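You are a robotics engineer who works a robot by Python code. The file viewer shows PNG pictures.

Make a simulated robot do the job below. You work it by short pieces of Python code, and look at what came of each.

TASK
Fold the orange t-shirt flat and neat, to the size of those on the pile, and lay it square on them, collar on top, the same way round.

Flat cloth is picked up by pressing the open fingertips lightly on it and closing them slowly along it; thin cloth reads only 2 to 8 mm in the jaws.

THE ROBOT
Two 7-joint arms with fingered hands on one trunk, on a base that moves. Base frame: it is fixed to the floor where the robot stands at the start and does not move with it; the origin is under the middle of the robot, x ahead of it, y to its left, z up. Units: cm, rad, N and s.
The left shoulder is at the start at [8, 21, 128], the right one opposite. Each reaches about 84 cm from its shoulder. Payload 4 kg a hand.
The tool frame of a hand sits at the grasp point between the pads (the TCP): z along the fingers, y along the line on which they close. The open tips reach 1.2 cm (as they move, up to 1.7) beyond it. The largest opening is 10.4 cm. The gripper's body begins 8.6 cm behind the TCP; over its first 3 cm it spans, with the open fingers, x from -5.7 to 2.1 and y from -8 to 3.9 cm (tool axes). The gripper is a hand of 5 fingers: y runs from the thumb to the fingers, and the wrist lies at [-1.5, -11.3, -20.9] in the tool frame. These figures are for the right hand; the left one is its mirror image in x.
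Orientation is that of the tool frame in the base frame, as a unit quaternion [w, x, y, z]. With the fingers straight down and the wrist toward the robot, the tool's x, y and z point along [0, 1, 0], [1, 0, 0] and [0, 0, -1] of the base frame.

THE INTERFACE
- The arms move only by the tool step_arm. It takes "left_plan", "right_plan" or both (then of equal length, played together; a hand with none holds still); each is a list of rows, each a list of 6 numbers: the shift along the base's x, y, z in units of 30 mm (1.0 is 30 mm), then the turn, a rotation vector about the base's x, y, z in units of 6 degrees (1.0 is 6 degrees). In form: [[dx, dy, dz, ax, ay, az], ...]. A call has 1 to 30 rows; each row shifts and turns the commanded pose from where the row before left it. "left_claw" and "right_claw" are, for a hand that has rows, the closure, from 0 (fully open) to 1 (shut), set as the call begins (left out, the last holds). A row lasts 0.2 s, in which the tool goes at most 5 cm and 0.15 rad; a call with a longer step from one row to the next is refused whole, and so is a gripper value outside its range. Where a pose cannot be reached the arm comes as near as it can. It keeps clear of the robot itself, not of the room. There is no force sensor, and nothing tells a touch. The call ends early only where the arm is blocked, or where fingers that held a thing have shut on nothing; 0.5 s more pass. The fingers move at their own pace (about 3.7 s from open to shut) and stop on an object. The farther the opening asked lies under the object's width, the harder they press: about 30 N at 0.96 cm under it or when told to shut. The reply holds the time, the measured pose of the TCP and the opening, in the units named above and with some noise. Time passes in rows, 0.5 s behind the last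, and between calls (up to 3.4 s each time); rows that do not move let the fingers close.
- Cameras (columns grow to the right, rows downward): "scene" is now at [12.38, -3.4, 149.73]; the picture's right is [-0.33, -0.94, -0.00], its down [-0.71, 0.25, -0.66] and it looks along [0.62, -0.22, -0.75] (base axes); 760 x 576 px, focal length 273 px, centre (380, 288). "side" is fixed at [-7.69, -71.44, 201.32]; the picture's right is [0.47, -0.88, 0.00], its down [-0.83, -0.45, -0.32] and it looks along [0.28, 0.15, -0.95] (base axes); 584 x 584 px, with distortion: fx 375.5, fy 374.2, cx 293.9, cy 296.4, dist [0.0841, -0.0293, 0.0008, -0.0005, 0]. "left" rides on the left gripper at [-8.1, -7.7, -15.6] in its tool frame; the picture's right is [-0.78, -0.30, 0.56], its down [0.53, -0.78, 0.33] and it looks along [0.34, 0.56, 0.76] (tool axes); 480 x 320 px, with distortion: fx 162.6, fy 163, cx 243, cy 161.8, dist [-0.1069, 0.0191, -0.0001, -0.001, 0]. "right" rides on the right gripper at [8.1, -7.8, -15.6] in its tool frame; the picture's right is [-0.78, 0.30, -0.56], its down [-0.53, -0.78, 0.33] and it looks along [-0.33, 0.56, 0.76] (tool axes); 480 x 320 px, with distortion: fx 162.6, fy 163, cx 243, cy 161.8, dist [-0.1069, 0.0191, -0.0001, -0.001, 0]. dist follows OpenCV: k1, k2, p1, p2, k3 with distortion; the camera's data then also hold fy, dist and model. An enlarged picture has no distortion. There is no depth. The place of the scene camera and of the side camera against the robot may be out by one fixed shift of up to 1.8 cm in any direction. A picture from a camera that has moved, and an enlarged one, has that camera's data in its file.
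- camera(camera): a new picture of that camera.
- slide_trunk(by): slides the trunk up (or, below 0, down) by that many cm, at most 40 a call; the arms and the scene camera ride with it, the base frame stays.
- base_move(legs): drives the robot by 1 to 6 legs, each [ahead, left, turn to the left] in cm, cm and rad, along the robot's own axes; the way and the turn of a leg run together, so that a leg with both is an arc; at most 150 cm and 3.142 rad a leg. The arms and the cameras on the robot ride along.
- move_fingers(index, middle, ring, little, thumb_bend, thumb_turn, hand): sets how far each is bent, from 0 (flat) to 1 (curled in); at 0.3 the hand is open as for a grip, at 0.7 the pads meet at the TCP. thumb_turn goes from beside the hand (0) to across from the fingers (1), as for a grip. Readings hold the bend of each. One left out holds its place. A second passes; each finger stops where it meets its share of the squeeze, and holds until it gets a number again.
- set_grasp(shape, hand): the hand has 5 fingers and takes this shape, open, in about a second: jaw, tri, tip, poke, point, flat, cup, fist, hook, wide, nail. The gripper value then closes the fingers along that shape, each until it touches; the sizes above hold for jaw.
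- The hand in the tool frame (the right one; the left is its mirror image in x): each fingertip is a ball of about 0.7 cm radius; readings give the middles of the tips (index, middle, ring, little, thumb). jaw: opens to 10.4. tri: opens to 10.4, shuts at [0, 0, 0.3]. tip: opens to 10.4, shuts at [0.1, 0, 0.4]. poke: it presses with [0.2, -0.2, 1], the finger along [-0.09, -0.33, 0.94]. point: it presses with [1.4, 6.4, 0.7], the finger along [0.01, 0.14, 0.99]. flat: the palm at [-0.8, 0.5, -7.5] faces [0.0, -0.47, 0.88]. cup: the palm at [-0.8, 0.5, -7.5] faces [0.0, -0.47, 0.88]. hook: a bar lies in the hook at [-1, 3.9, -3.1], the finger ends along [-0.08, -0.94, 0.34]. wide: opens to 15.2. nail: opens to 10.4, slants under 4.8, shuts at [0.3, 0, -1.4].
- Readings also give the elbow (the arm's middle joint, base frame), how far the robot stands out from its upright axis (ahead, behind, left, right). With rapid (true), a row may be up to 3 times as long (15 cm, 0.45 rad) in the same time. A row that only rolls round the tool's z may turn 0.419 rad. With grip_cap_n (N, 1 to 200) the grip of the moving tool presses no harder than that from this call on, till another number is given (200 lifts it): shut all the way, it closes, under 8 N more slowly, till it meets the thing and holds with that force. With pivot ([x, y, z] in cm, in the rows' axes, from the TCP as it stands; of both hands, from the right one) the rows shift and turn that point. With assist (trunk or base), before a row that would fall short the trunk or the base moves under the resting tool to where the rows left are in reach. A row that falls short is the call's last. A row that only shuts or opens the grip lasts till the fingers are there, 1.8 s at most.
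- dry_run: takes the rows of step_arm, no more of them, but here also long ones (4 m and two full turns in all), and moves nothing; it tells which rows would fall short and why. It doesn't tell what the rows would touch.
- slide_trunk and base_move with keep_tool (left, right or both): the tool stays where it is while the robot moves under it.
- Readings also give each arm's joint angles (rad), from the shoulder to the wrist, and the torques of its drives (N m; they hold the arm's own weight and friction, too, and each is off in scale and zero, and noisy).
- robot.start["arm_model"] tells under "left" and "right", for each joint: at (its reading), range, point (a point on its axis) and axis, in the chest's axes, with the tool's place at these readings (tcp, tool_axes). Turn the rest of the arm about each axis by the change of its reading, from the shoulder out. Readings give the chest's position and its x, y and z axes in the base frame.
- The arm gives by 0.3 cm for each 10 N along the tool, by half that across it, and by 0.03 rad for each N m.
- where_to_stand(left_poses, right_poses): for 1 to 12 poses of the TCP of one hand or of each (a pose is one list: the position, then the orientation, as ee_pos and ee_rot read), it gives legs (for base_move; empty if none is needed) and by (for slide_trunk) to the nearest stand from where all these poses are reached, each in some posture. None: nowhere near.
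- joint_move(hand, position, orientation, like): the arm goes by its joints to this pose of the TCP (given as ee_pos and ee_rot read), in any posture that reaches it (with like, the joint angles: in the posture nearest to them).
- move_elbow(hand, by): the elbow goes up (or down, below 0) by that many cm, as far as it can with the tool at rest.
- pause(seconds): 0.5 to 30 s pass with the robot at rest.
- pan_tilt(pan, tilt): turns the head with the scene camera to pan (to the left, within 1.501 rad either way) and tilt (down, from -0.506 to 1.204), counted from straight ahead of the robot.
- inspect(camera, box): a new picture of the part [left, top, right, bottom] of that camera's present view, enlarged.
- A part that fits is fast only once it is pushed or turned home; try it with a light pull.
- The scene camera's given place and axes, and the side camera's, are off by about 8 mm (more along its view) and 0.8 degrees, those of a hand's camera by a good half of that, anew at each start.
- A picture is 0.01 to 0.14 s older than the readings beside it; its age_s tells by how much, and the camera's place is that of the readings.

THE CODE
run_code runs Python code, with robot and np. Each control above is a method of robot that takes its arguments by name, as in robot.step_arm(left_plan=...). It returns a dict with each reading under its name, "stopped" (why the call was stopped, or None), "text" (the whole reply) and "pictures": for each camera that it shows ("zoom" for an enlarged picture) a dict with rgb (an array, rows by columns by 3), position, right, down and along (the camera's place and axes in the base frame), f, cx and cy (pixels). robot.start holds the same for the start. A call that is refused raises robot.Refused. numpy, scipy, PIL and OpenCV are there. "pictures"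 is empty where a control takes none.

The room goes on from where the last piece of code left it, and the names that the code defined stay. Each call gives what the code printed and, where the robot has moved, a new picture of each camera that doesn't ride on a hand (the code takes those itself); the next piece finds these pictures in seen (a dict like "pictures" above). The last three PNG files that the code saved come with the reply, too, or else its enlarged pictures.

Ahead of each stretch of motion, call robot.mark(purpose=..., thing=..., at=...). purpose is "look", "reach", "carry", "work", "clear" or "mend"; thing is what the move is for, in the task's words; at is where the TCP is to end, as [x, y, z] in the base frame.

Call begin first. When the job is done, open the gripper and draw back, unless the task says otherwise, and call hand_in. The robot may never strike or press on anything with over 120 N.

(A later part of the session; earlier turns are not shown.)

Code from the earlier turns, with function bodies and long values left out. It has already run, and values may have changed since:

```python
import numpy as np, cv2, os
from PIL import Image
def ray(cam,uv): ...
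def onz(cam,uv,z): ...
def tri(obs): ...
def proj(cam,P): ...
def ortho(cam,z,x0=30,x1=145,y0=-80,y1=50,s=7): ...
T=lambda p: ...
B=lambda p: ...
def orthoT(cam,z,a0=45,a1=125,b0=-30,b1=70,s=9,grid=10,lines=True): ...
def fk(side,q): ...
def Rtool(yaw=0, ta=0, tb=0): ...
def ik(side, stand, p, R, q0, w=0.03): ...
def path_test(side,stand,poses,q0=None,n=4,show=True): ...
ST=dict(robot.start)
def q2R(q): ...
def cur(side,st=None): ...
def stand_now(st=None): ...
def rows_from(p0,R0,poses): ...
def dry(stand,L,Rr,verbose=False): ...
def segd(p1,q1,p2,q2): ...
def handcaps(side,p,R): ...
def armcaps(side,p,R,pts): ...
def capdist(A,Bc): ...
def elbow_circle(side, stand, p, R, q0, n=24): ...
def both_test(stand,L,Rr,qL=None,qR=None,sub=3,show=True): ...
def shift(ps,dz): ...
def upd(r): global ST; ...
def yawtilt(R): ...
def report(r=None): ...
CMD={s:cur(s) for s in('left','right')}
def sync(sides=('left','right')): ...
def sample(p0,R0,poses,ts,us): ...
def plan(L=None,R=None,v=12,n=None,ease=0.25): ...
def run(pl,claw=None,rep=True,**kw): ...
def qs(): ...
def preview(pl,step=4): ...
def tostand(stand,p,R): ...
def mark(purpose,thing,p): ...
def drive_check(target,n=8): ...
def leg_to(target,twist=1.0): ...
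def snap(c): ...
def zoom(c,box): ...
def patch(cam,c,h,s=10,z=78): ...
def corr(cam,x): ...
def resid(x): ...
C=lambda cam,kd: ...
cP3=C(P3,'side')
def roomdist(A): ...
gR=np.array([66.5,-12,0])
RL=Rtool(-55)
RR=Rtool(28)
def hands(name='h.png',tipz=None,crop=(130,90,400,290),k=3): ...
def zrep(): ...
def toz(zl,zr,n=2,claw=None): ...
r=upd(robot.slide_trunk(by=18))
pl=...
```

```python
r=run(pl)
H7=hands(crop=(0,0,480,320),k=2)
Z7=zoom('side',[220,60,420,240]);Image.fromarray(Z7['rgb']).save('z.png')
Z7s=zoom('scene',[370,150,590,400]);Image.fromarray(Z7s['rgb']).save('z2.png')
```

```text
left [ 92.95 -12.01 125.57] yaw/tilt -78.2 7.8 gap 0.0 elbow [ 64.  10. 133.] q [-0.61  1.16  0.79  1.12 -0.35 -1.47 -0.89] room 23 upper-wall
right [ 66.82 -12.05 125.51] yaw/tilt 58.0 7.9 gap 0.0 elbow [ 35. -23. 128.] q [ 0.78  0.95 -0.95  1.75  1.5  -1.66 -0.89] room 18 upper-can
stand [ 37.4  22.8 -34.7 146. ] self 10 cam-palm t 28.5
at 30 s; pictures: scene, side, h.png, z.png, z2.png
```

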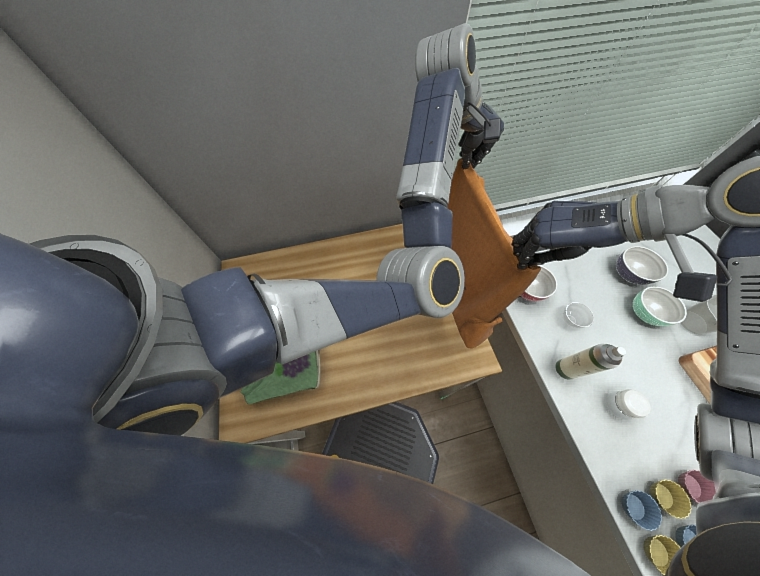

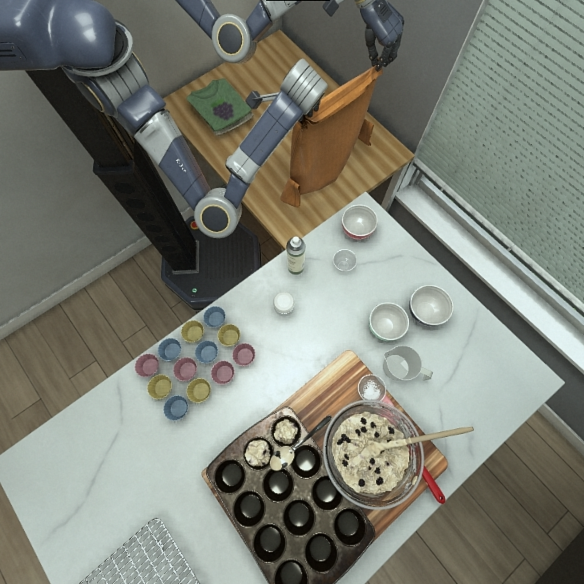

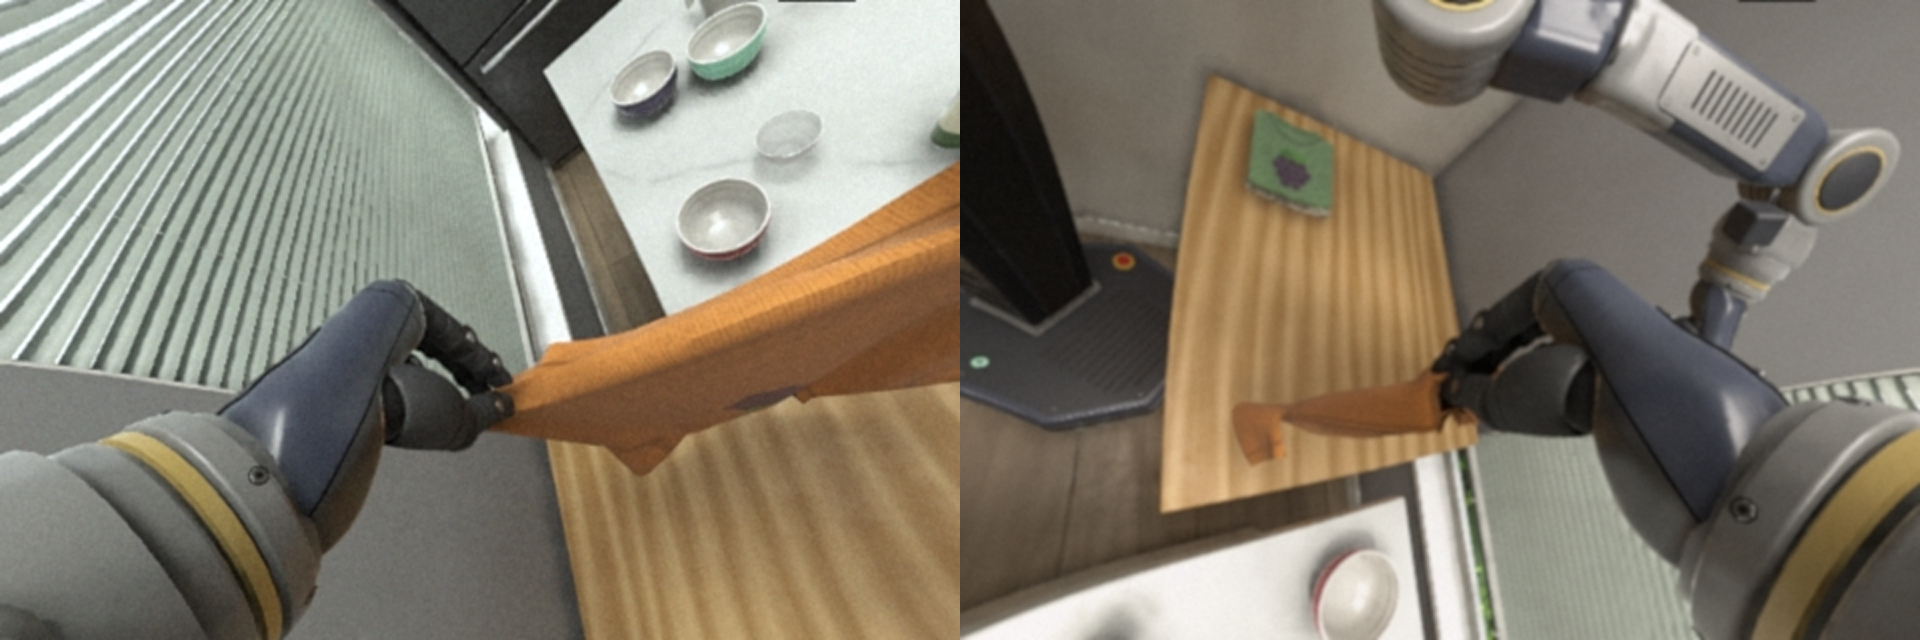

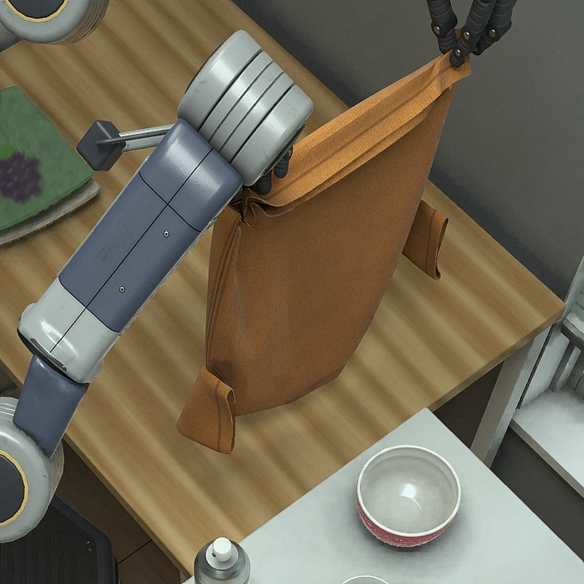

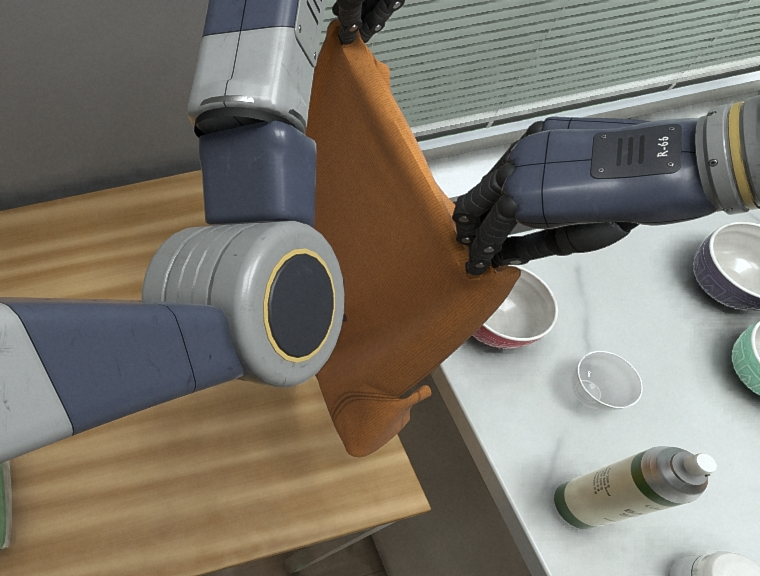

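```python
aL,aR=90.8,64.4
Lw=[((aL+0.5,-15,125),Rtool(-78,0,-8)),((aL,-15,123.3),Rtool(-78,0,-8)),((aL,-9,118.8),Rtool(-79,0,-6)),((aL,3,107.5),Rtool(-80,0,-3))]
Rw=[((aR+0.5,-15,125),Rtool(58,0,-8)),((aR,-15,123.3),Rtool(58,0,-8)),((aR,-9,118.8),Rtool(61,0,-6)),((aR,3,107.5),Rtool(68,0,-3))]
pl=plan(Lw,Rw,v=8)
preview(pl)
both_test(stand_now(),[Lw[-1],((aL,16,95),Rtool(-82)),((aL,27,82),Rtool(-85))],[Rw[-1],((aR,16,95),Rtool(76)),((aR,27,82),Rtool(82))],*qs());
```

```text
L [ 92. -14. 125.] e0.0 elb [ 64.  10. 133.] 23 upper-wall | R [ 66. -14. 125.] e0.0 elb [ 34. -23. 128.] 19 upper-can | self 10 cam-fing q6 -1.4 -1.7
L [ 91. -14. 122.] e0.0 elb [ 62.  10. 131.] 23 upper-wall | R [ 64. -14. 122.] e0.0 elb [ 32. -21. 126.] 19 fore-can | self 10 cam-palm q6 -1.3 -1.7
L [ 91.  -8. 118.] e0.0 elb [ 62.  13. 128.] 23 upper-wall | R [ 64.  -8. 118.] e0.0 elb [ 32. -19. 123.] 18 fore-can | self 10 fore-fing q6 -1.4 -1.6
L [ 91.  -4. 114.] e0.0 elb [ 61.  15. 125.] 23 upper-wall | R [ 64.  -4. 114.] e0.0 elb [ 32. -16. 121.] 18 fore-can | self 9 fore-fing q6 -1.5 -1.6
L [ 91.   1. 110.] e0.0 elb [ 60.  17. 123.] 23 upper-wall | R [ 64.   1. 110.] e0.0 elb [ 32. -14. 120.] 19 fore-can | self 9 fore-fing q6 -1.5 -1.5
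L [ 91.   3. 108.] e0.0 elb [ 60.  19. 122.] 23 upper-wall | R [ 64.   3. 108.] e0.0 elb [ 32. -12. 119.] 19 fore-can | self 9 fore-palm q6 -1.5 -1.4
L [ 91.   3. 108.] e0.0 elb [ 60.  19. 122.] 23 upper-wall | R [ 64.   3. 108.] e0.0 elb [ 32. -12. 119.] 19 fore-can | self 9 fore-palm q6 -1.5 -1.4
25 rows: every row is in reach
L [ 91.   3. 108.] e0.0 elb [ 60.  19. 122.] 23 upper-wall | R [ 64.   3. 108.] e0.0 elb [ 32. -13. 120.] 19 fore-can | self 9 fore-palm q6 -1.5 -1.4
L [91. 16. 95.] e0.0 elb [ 61.  24. 119.] 23 upper-wall | R [64. 16. 95.] e0.0 elb [ 36.  -9. 118.] 20 upper-can | self 9 upper-neck q6 -1.4 -1.1
L [91. 27. 82.] e0.0 elb [ 68.  29. 119.] 20 wrist-wall | R [64. 27. 82.] e0.0 elb [ 46.  -1. 119.] 25 upper-can | self 12 upper-wrist q6 -1.2 -0.6
at 30 s; pictures: scene, side
```

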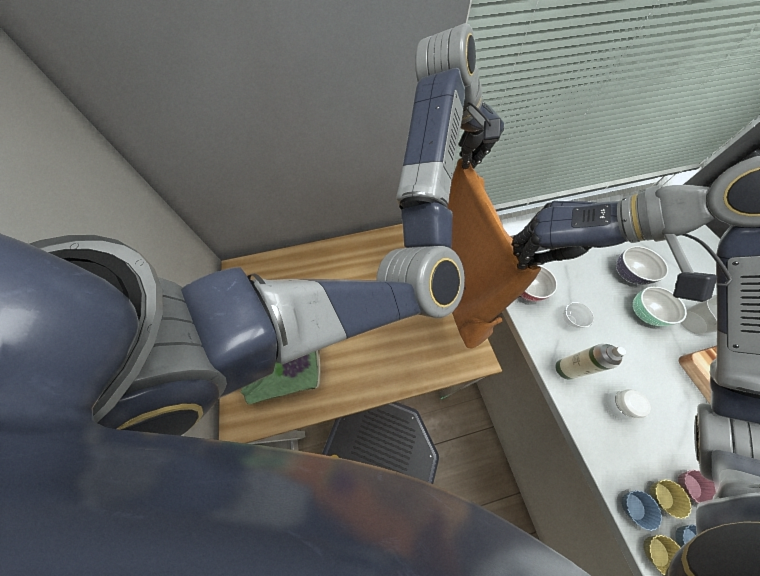

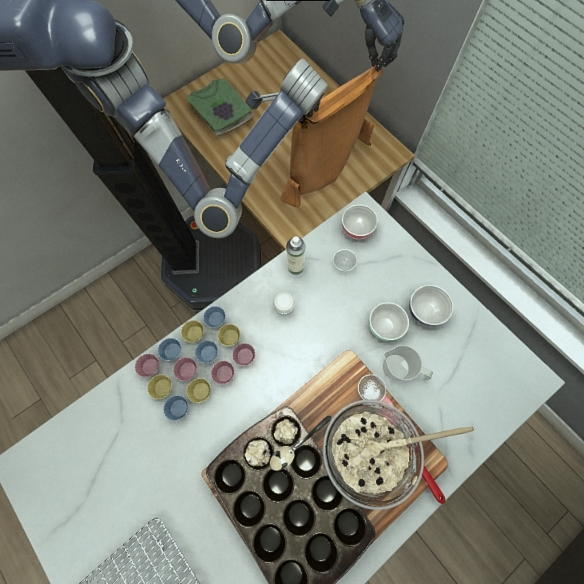

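```python
Zc=zoom('side',[280,150,380,220]);Image.fromarray(Zc['rgb']).save('z.png')
hl=C(snap('left'),'left');Image.fromarray(cv2.resize(hl['rgb'][120:280,260:480],None,fx=4,fy=4,interpolation=cv2.INTER_CUBIC)).save('h.png')
for z in(80.3,82,84,86):print(z,T(onz(hl,(402,200.5),z)).round(1),T(onz(C(Z7,'side'),[(337,377),(290,403)],z)).round(1))
```

```text
80.3 [[ 74.7 -10.4  80.3]] [[ 86.5 -10.1  80.3]
 [ 79.3  -9.3  80.3]]
82 [[ 74.9 -10.3  82. ]] [[ 85.6 -10.9  82. ]
 [ 78.5 -10.1  82. ]]
84 [[ 75.1 -10.2  84. ]] [[ 84.5 -11.9  84. ]
 [ 77.5 -11.1  84. ]]
86 [[ 75.3 -10.1  86. ]] [[ 83.4 -12.8  86. ]
 [ 76.6 -12.   86. ]]
at 30 s; pictures: z.png, h.png
```

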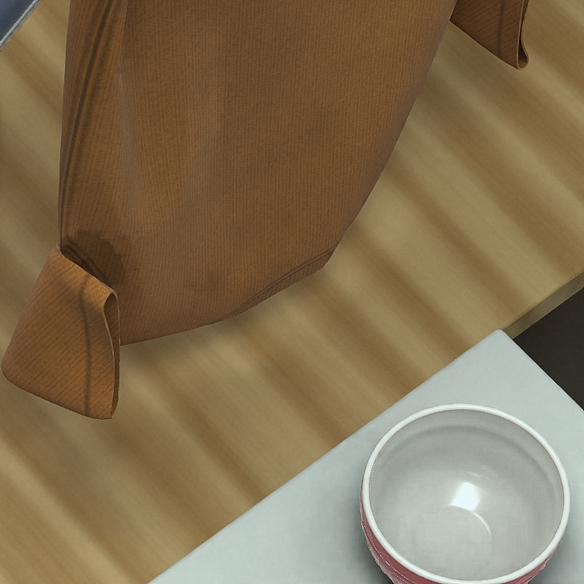

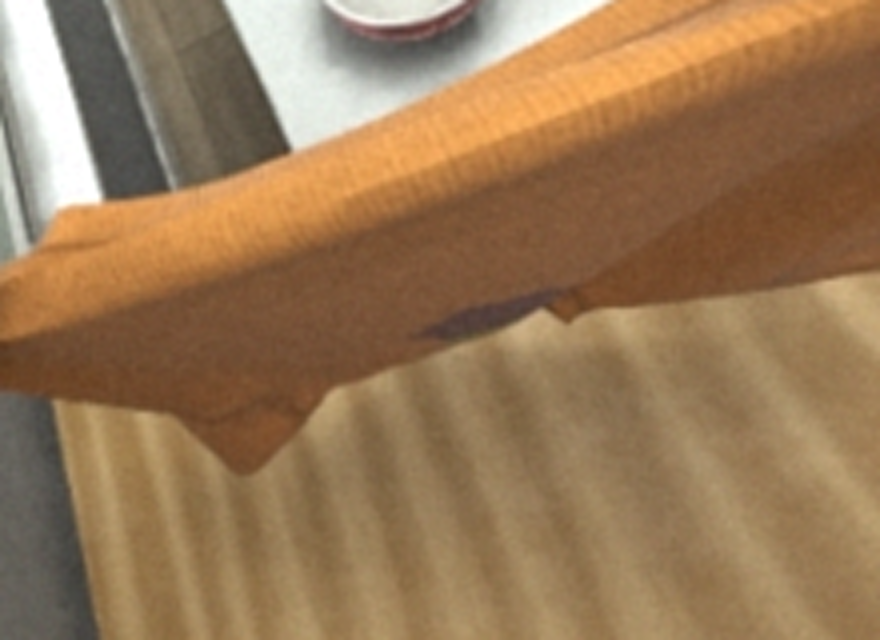

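```python
Lw=[((aL+0.3,-17.5,126.5),Rtool(-76,0,-8)),((aL,-14.5,124.8),Rtool(-78,0,-8)),((aL,-8.5,120),Rtool(-79,0,-6)),((aL,2,109),Rtool(-80,0,-3))]
Rw=[((aR+0.3,-17.5,126.5),Rtool(58,0,-8)),((aR,-14.5,124.8),Rtool(59,0,-8)),((aR,-8.5,120),Rtool(61,0,-6)),((aR,2,109),Rtool(68,0,-3))]
pl=plan(Lw,Rw,v=7.5)
mark('work','turn the orange t-shirt over',(aR,27,82))
r=run(pl)
H7=hands(crop=(0,0,480,320),k=2)
Z7=zoom('side',[220,60,420,240]);Image.fromarray(Z7['rgb']).save('z.png')
```

```text
left [ 90.85   2.04 109.07] yaw/tilt -80.3 3.2 gap 0.0 elbow [ 60.  17. 122.] q [-0.65  0.7   1.06  1.43 -0.02 -1.49 -1.21] room 23 upper-wall
right [ 64.47   2.03 109.01] yaw/tilt 67.9 3.1 gap 0.0 elbow [ 32. -13. 120.] q [ 0.82  0.51 -1.41  1.81  1.07 -1.47 -1.02] room 19 fore-can
stand [ 37.4  22.8 -34.7 146. ] self 8 fore-palm t 35.9
at 36 s; pictures: scene, side, h.png, z.png
```

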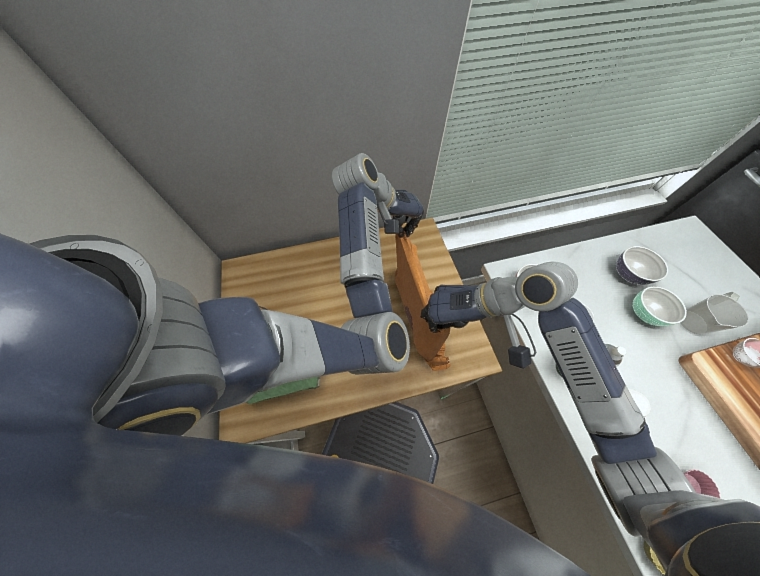

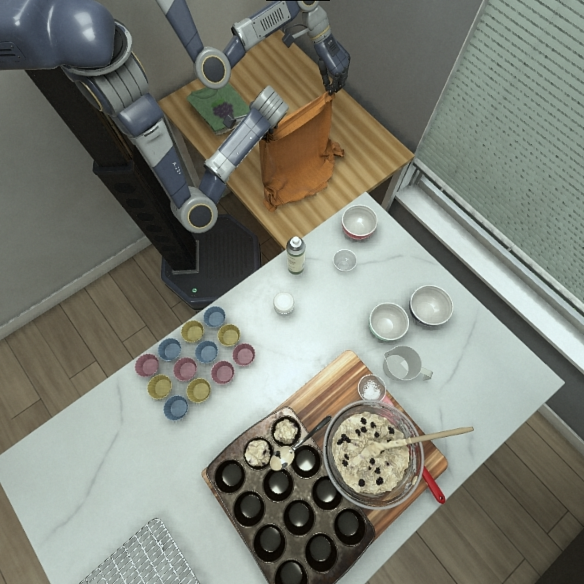

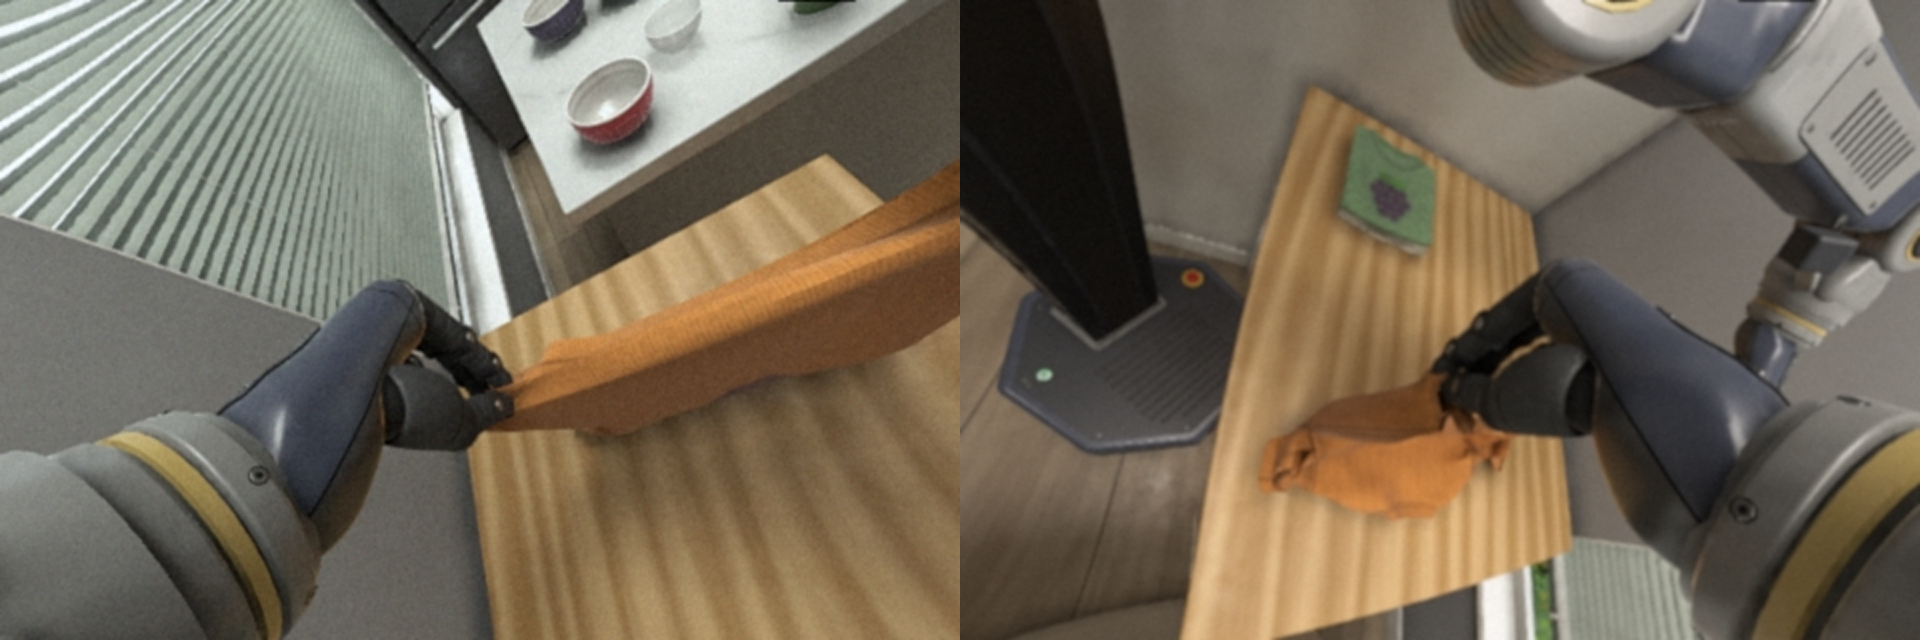

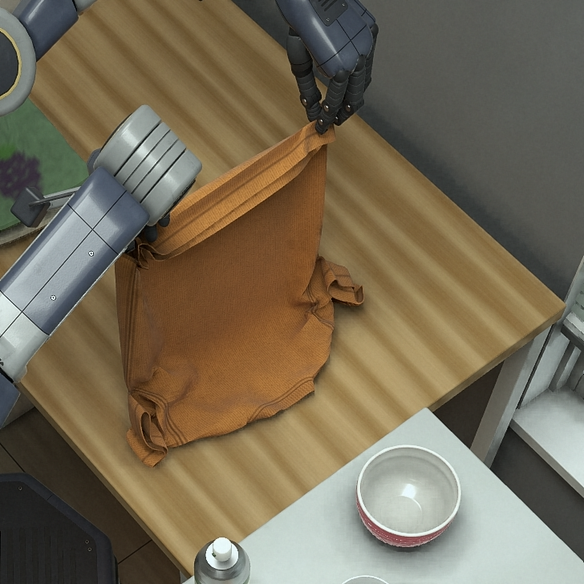

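```python
cp=T(onz(C(Z7,'side'),[(313,392),(250,422)],80.4));print(cp.round(1))
bE=float(np.clip(cp[:,1].mean()+41.5,25,28.5));print(bE)
Lw=[((aL,14,96.5),Rtool(-82)),((aL,bE-3.5,87.5),Rtool(-85))]
Rw=[((aR,14,96.5),Rtool(76)),((aR,bE-3.5,87.5),Rtool(82))]
r=run(plan(Lw,Rw,v=8))
H7=hands(crop=(0,0,480,320),k=2)
Z7=zoom('side',[190,60,390,240]);Image.fromarray(Z7['rgb']).save('z.png')
```

```text
[[82.6 -9.9 80.4]
 [73.6 -8.3 80.4]]
28.5
left [90.88 25.17 87.53] yaw/tilt -85.2 0.3 gap 0.0 elbow [ 65.  27. 118.] q [-0.03  0.43  1.17  0.96  0.21 -1.39 -1.99] room 22 wrist-wall
right [64.49 25.12 87.51] yaw/tilt 81.8 0.3 gap 0.0 elbow [ 43.  -5. 119.] q [-0.24  0.45 -1.3   0.99  1.09 -0.75 -1.09] room 21 upper-can
stand [ 37.4  22.8 -34.7 146. ] self 7 upper-wrist t 42.0
at 43 s; pictures: scene, side, h.png, z.png
```

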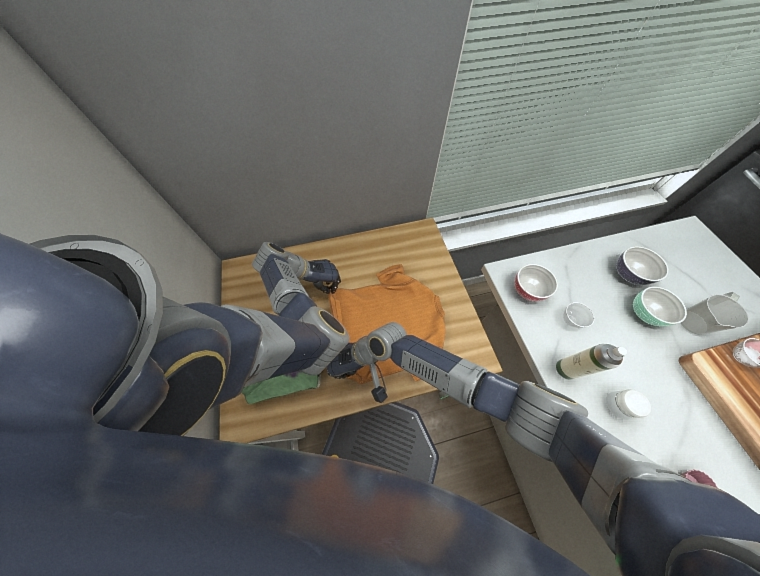

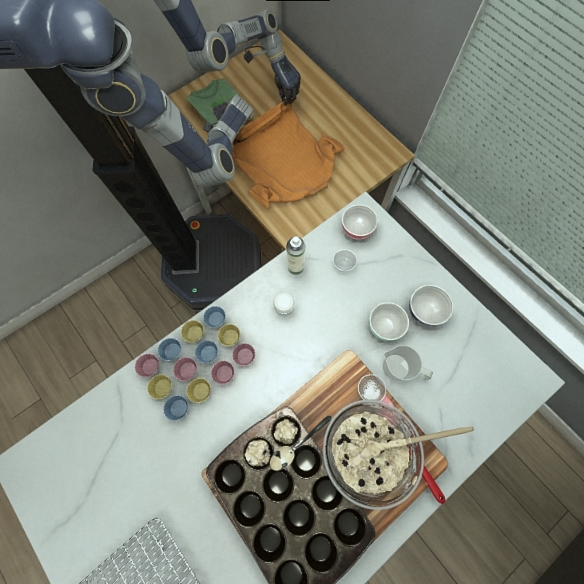

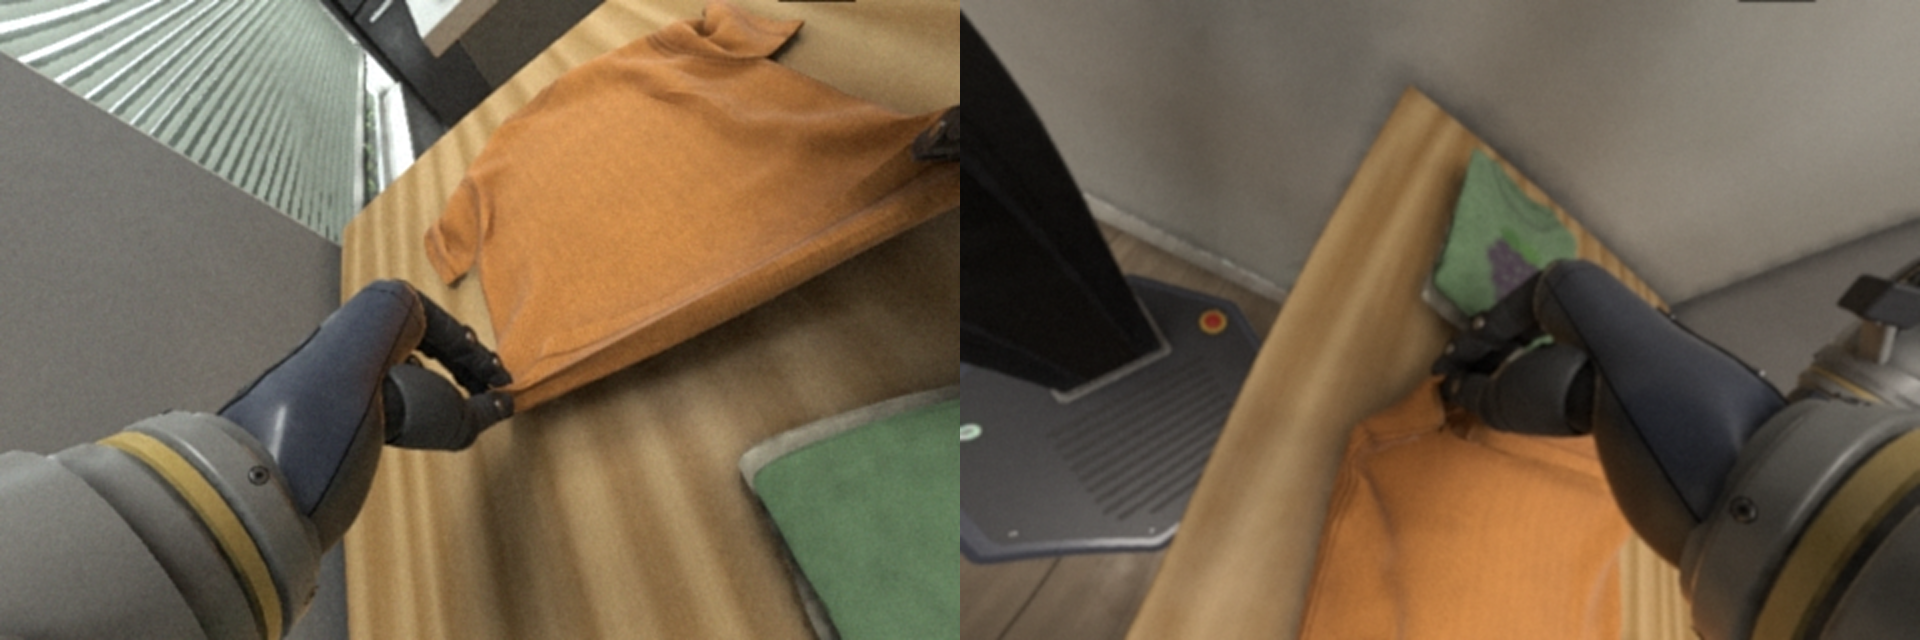

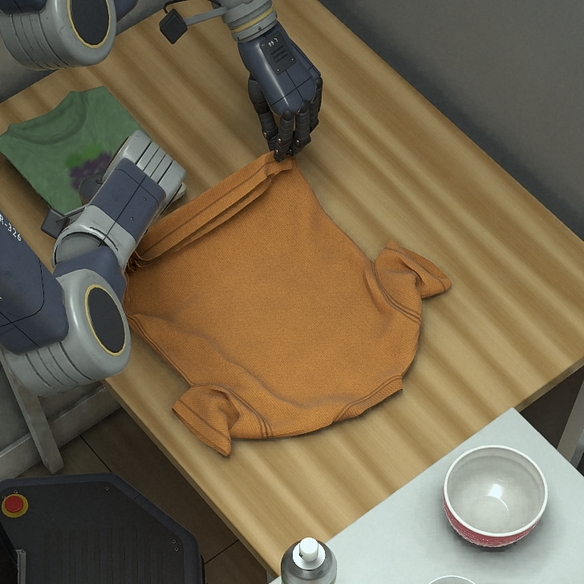

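```python
Lw=[((aL+0.2,30.3,83.6),Rtool(-88,-20))]
Rw=[((aR-0.2,30.0,84.3),Rtool(85,-18))]
print(Rtool(85,-18)[:,2])
pl=plan(Lw,Rw,v=7);preview(pl)
```

```text
[ 0.         -0.30901699 -0.95105652]
L [91. 27. 86.] e0.0 elb [ 68.  30. 119.] 17 wrist-wall | R [64. 27. 86.] e0.0 elb [ 47.  -3. 120.] 24 upper-can | self 6 upper-wrist q6 -1.4 -0.7
L [91. 30. 84.] e0.2 elb [ 73.  39. 122.] 11 wrist-wall | R [64. 30. 84.] e0.0 elb [ 50.   3. 122.] 26 fing-wall | self 11 upper-wrist q6 -1.3 -0.7
L [91. 30. 84.] e0.4 elb [ 73.  39. 122.] 11 wrist-wall | R [64. 30. 84.] e0.0 elb [ 50.   4. 122.] 26 fing-wall | self 11 upper-wrist q6 -1.3 -0.7
9 rows: every row is in reach
at 43 s; pictures: scene, side
```

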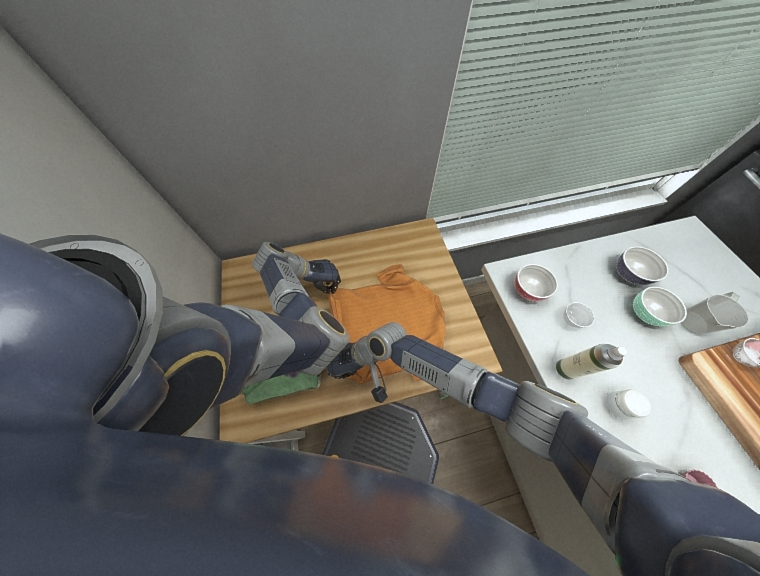

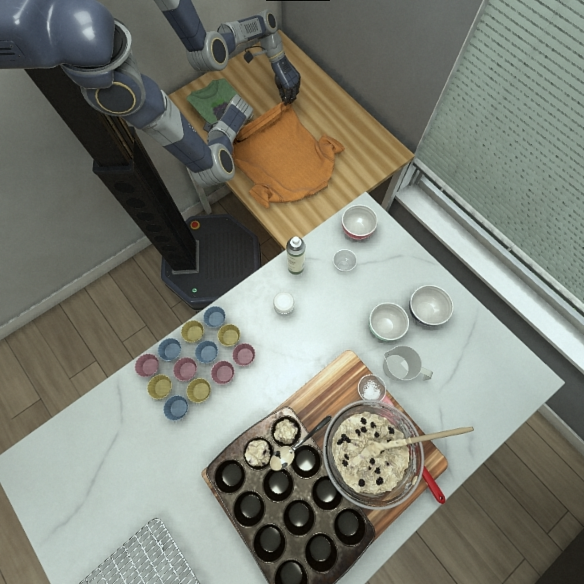

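```python
Lw=[((aL+0.2,30.3,83.6),Rtool(-80,-14))]
pl=plan(Lw,Rw,v=7)
r=run(pl)
H7=hands(crop=(0,0,480,320),k=2)
Z7=zoom('side',[190,60,390,240]);Image.fromarray(Z7['rgb']).save('z.png')
```

```text
left [91.04 30.51 83.66] yaw/tilt -80.0 13.9 gap 0.0 elbow [ 71.  33. 120.] q [ 0.58  0.55  1.12  0.47  0.14 -1.39 -2.31] room 12 wrist-wall
right [64.26 30.16 84.38] yaw/tilt 84.7 17.9 gap 0.0 elbow [ 50.   3. 122.] q [-0.84  0.67 -1.25  0.64  0.97 -0.74 -0.68] room 26 fing-wall
stand [ 37.4  22.8 -34.7 146. ] self 5 upper-wrist t 44.6
at 45 s; pictures: scene, side, h.png, z.png
```

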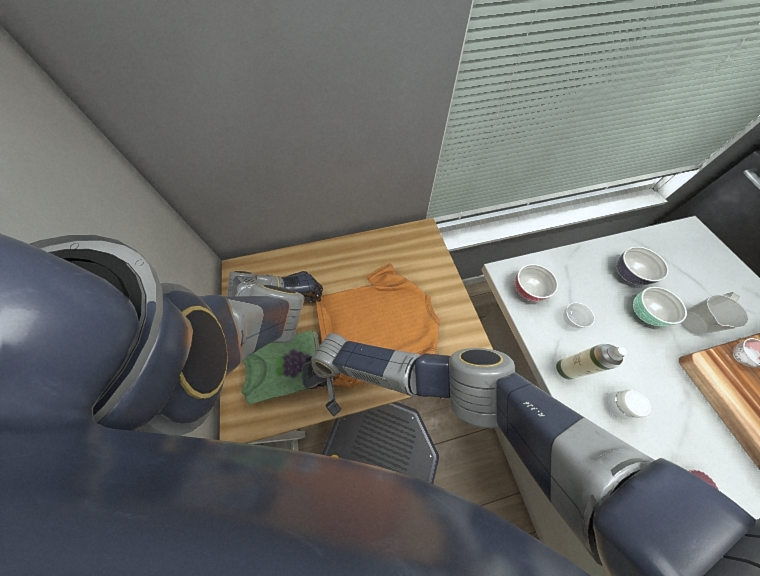

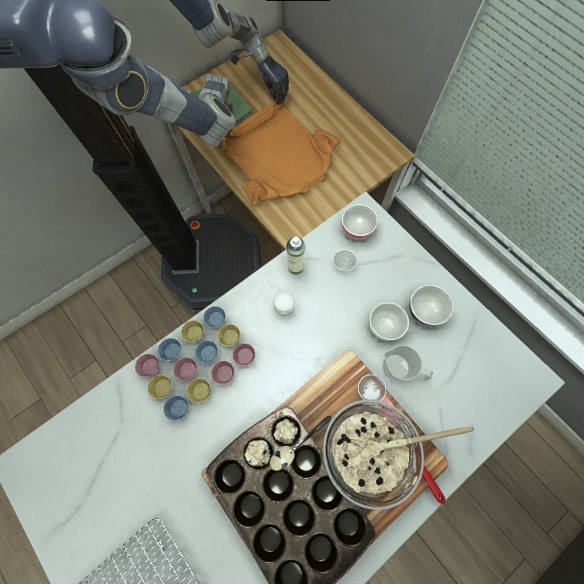

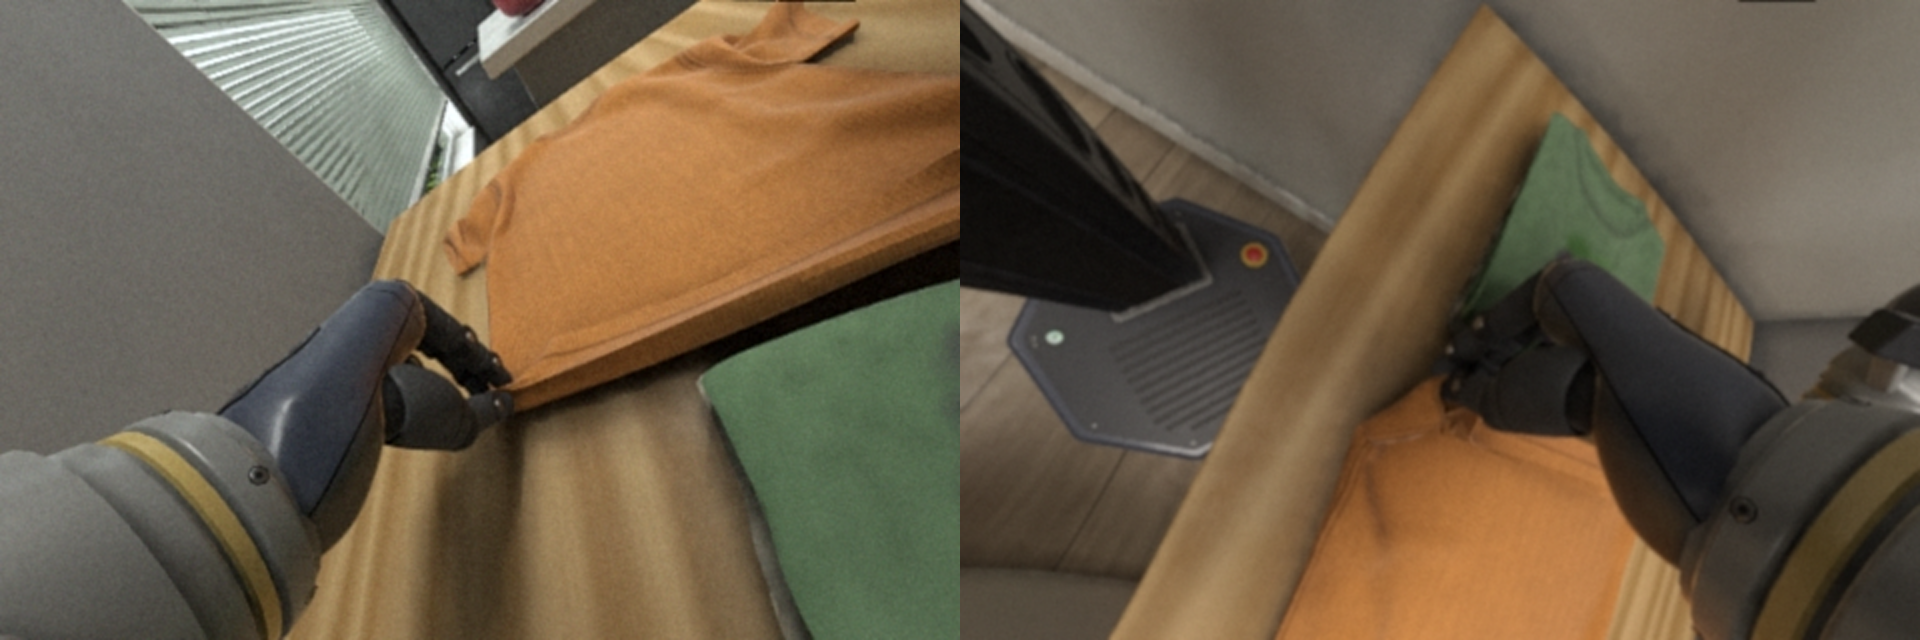

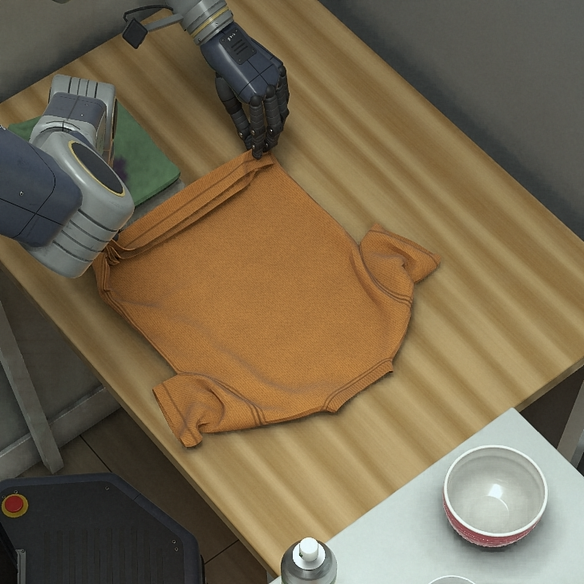

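```python
mark('clear','orange t-shirt',(62,24,93))
pl=plan([((aL+0.5,31.5,87),Rtool(-78,-10)),((aL,33,94),Rtool(-60))],[((aR-0.5,29.8,87.5),Rtool(83,-14)),((61,23,94),Rtool(65))],v=9)
for s in pl: pl[s]=[CMD[s]]*3+pl[s]
r=run(pl,claw=0.6)
H7=hands(crop=(0,0,480,320),k=2)
Z7=zoom('side',[190,60,390,240]);Image.fromarray(Z7['rgb']).save('z.png')
```

```text
left [90.81 33.09 94.02] yaw/tilt -60.1 0.3 gap 4.29 elbow [ 61.  28. 117.] q [-0.2   0.32  1.41  1.37  0.33 -1.47 -1.68] room 14 wrist-wall
right [60.99 23.   94.05] yaw/tilt 65.2 0.4 gap 4.22 elbow [ 34.  -7. 117.] q [ 0.49  0.24 -1.78  1.49  0.59 -0.88 -0.63] room 23 upper-can
stand [ 37.4  22.8 -34.7 146. ] self 5 upper-neck t 50.2
at 50 s; pictures: scene, side, h.png, z.png
```

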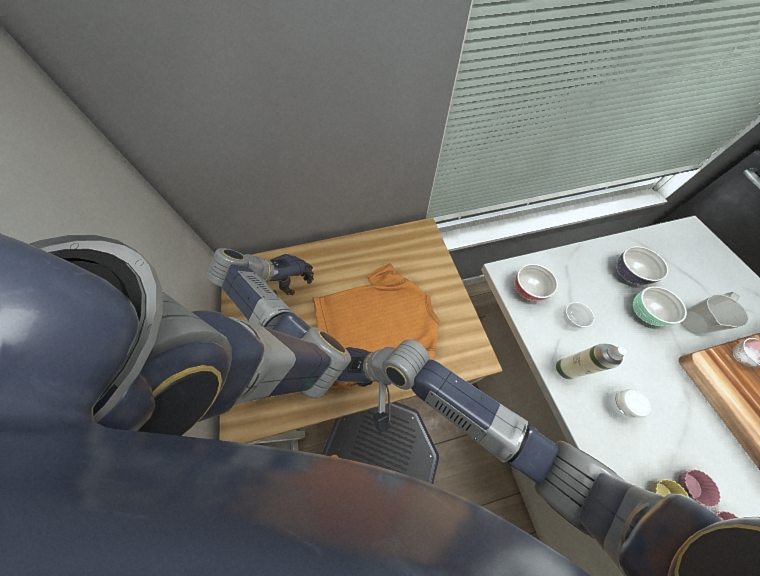

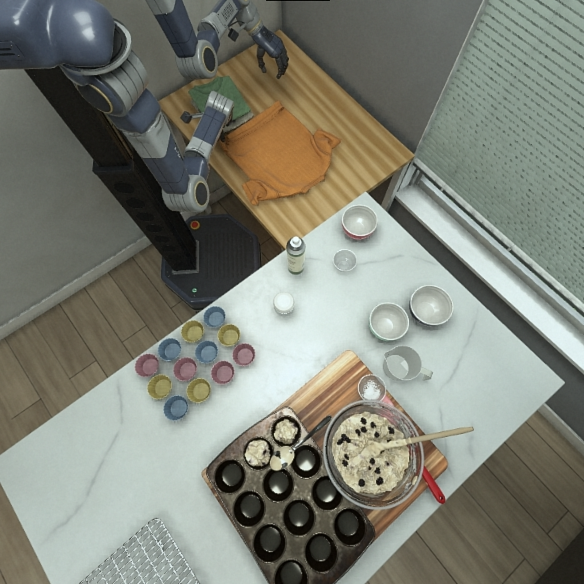

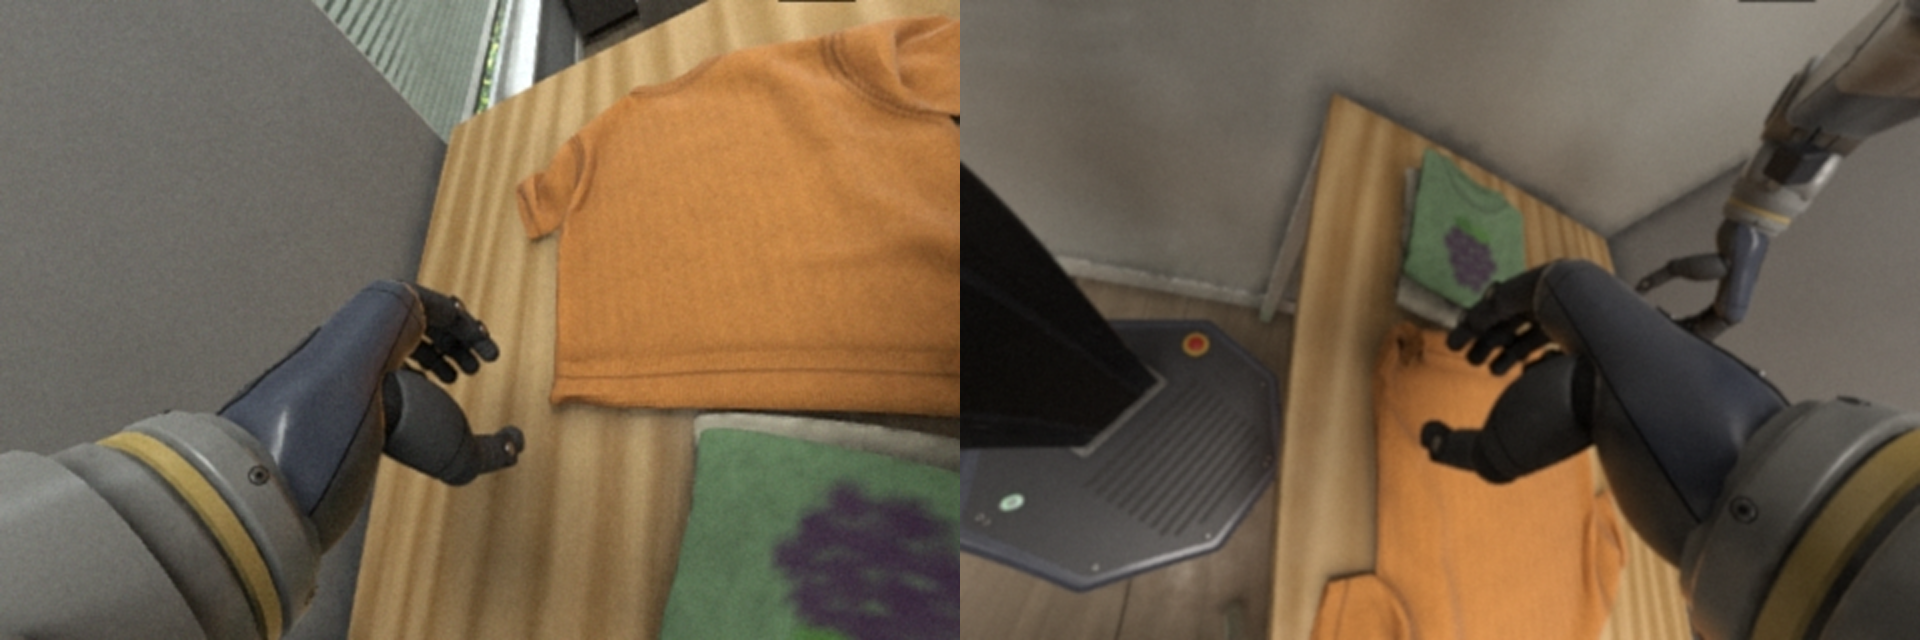

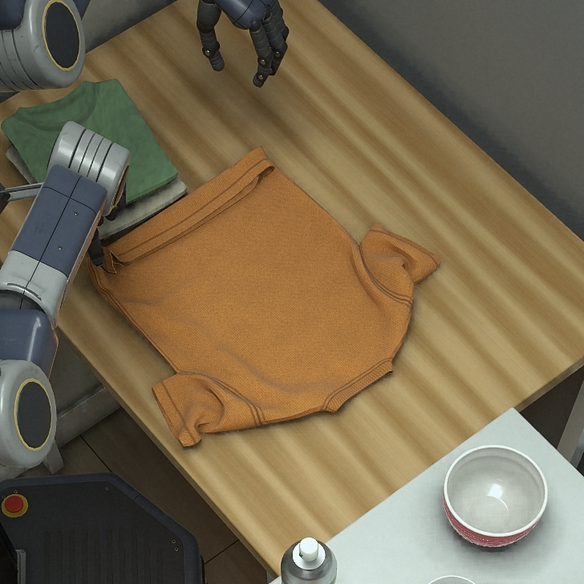

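```python
Zp=C(zoom('side',[175,60,275,160]),'side')
Image.fromarray(np.hstack([orthoT(c,84,58,90,26,66,18,5) for c in(cP3,Zp,H7['right'])])).save('p.png')
Image.fromarray(orthoT(C(Z7,'side'),80.5,50,108,-15,40,16,5)).save('o.png')
Zh=C(zoom('side',[210,95,300,165]),'side');Image.fromarray(Zh['rgb']).save('z.png')
```

```text
at 50 s; pictures: o.png, z.png
```

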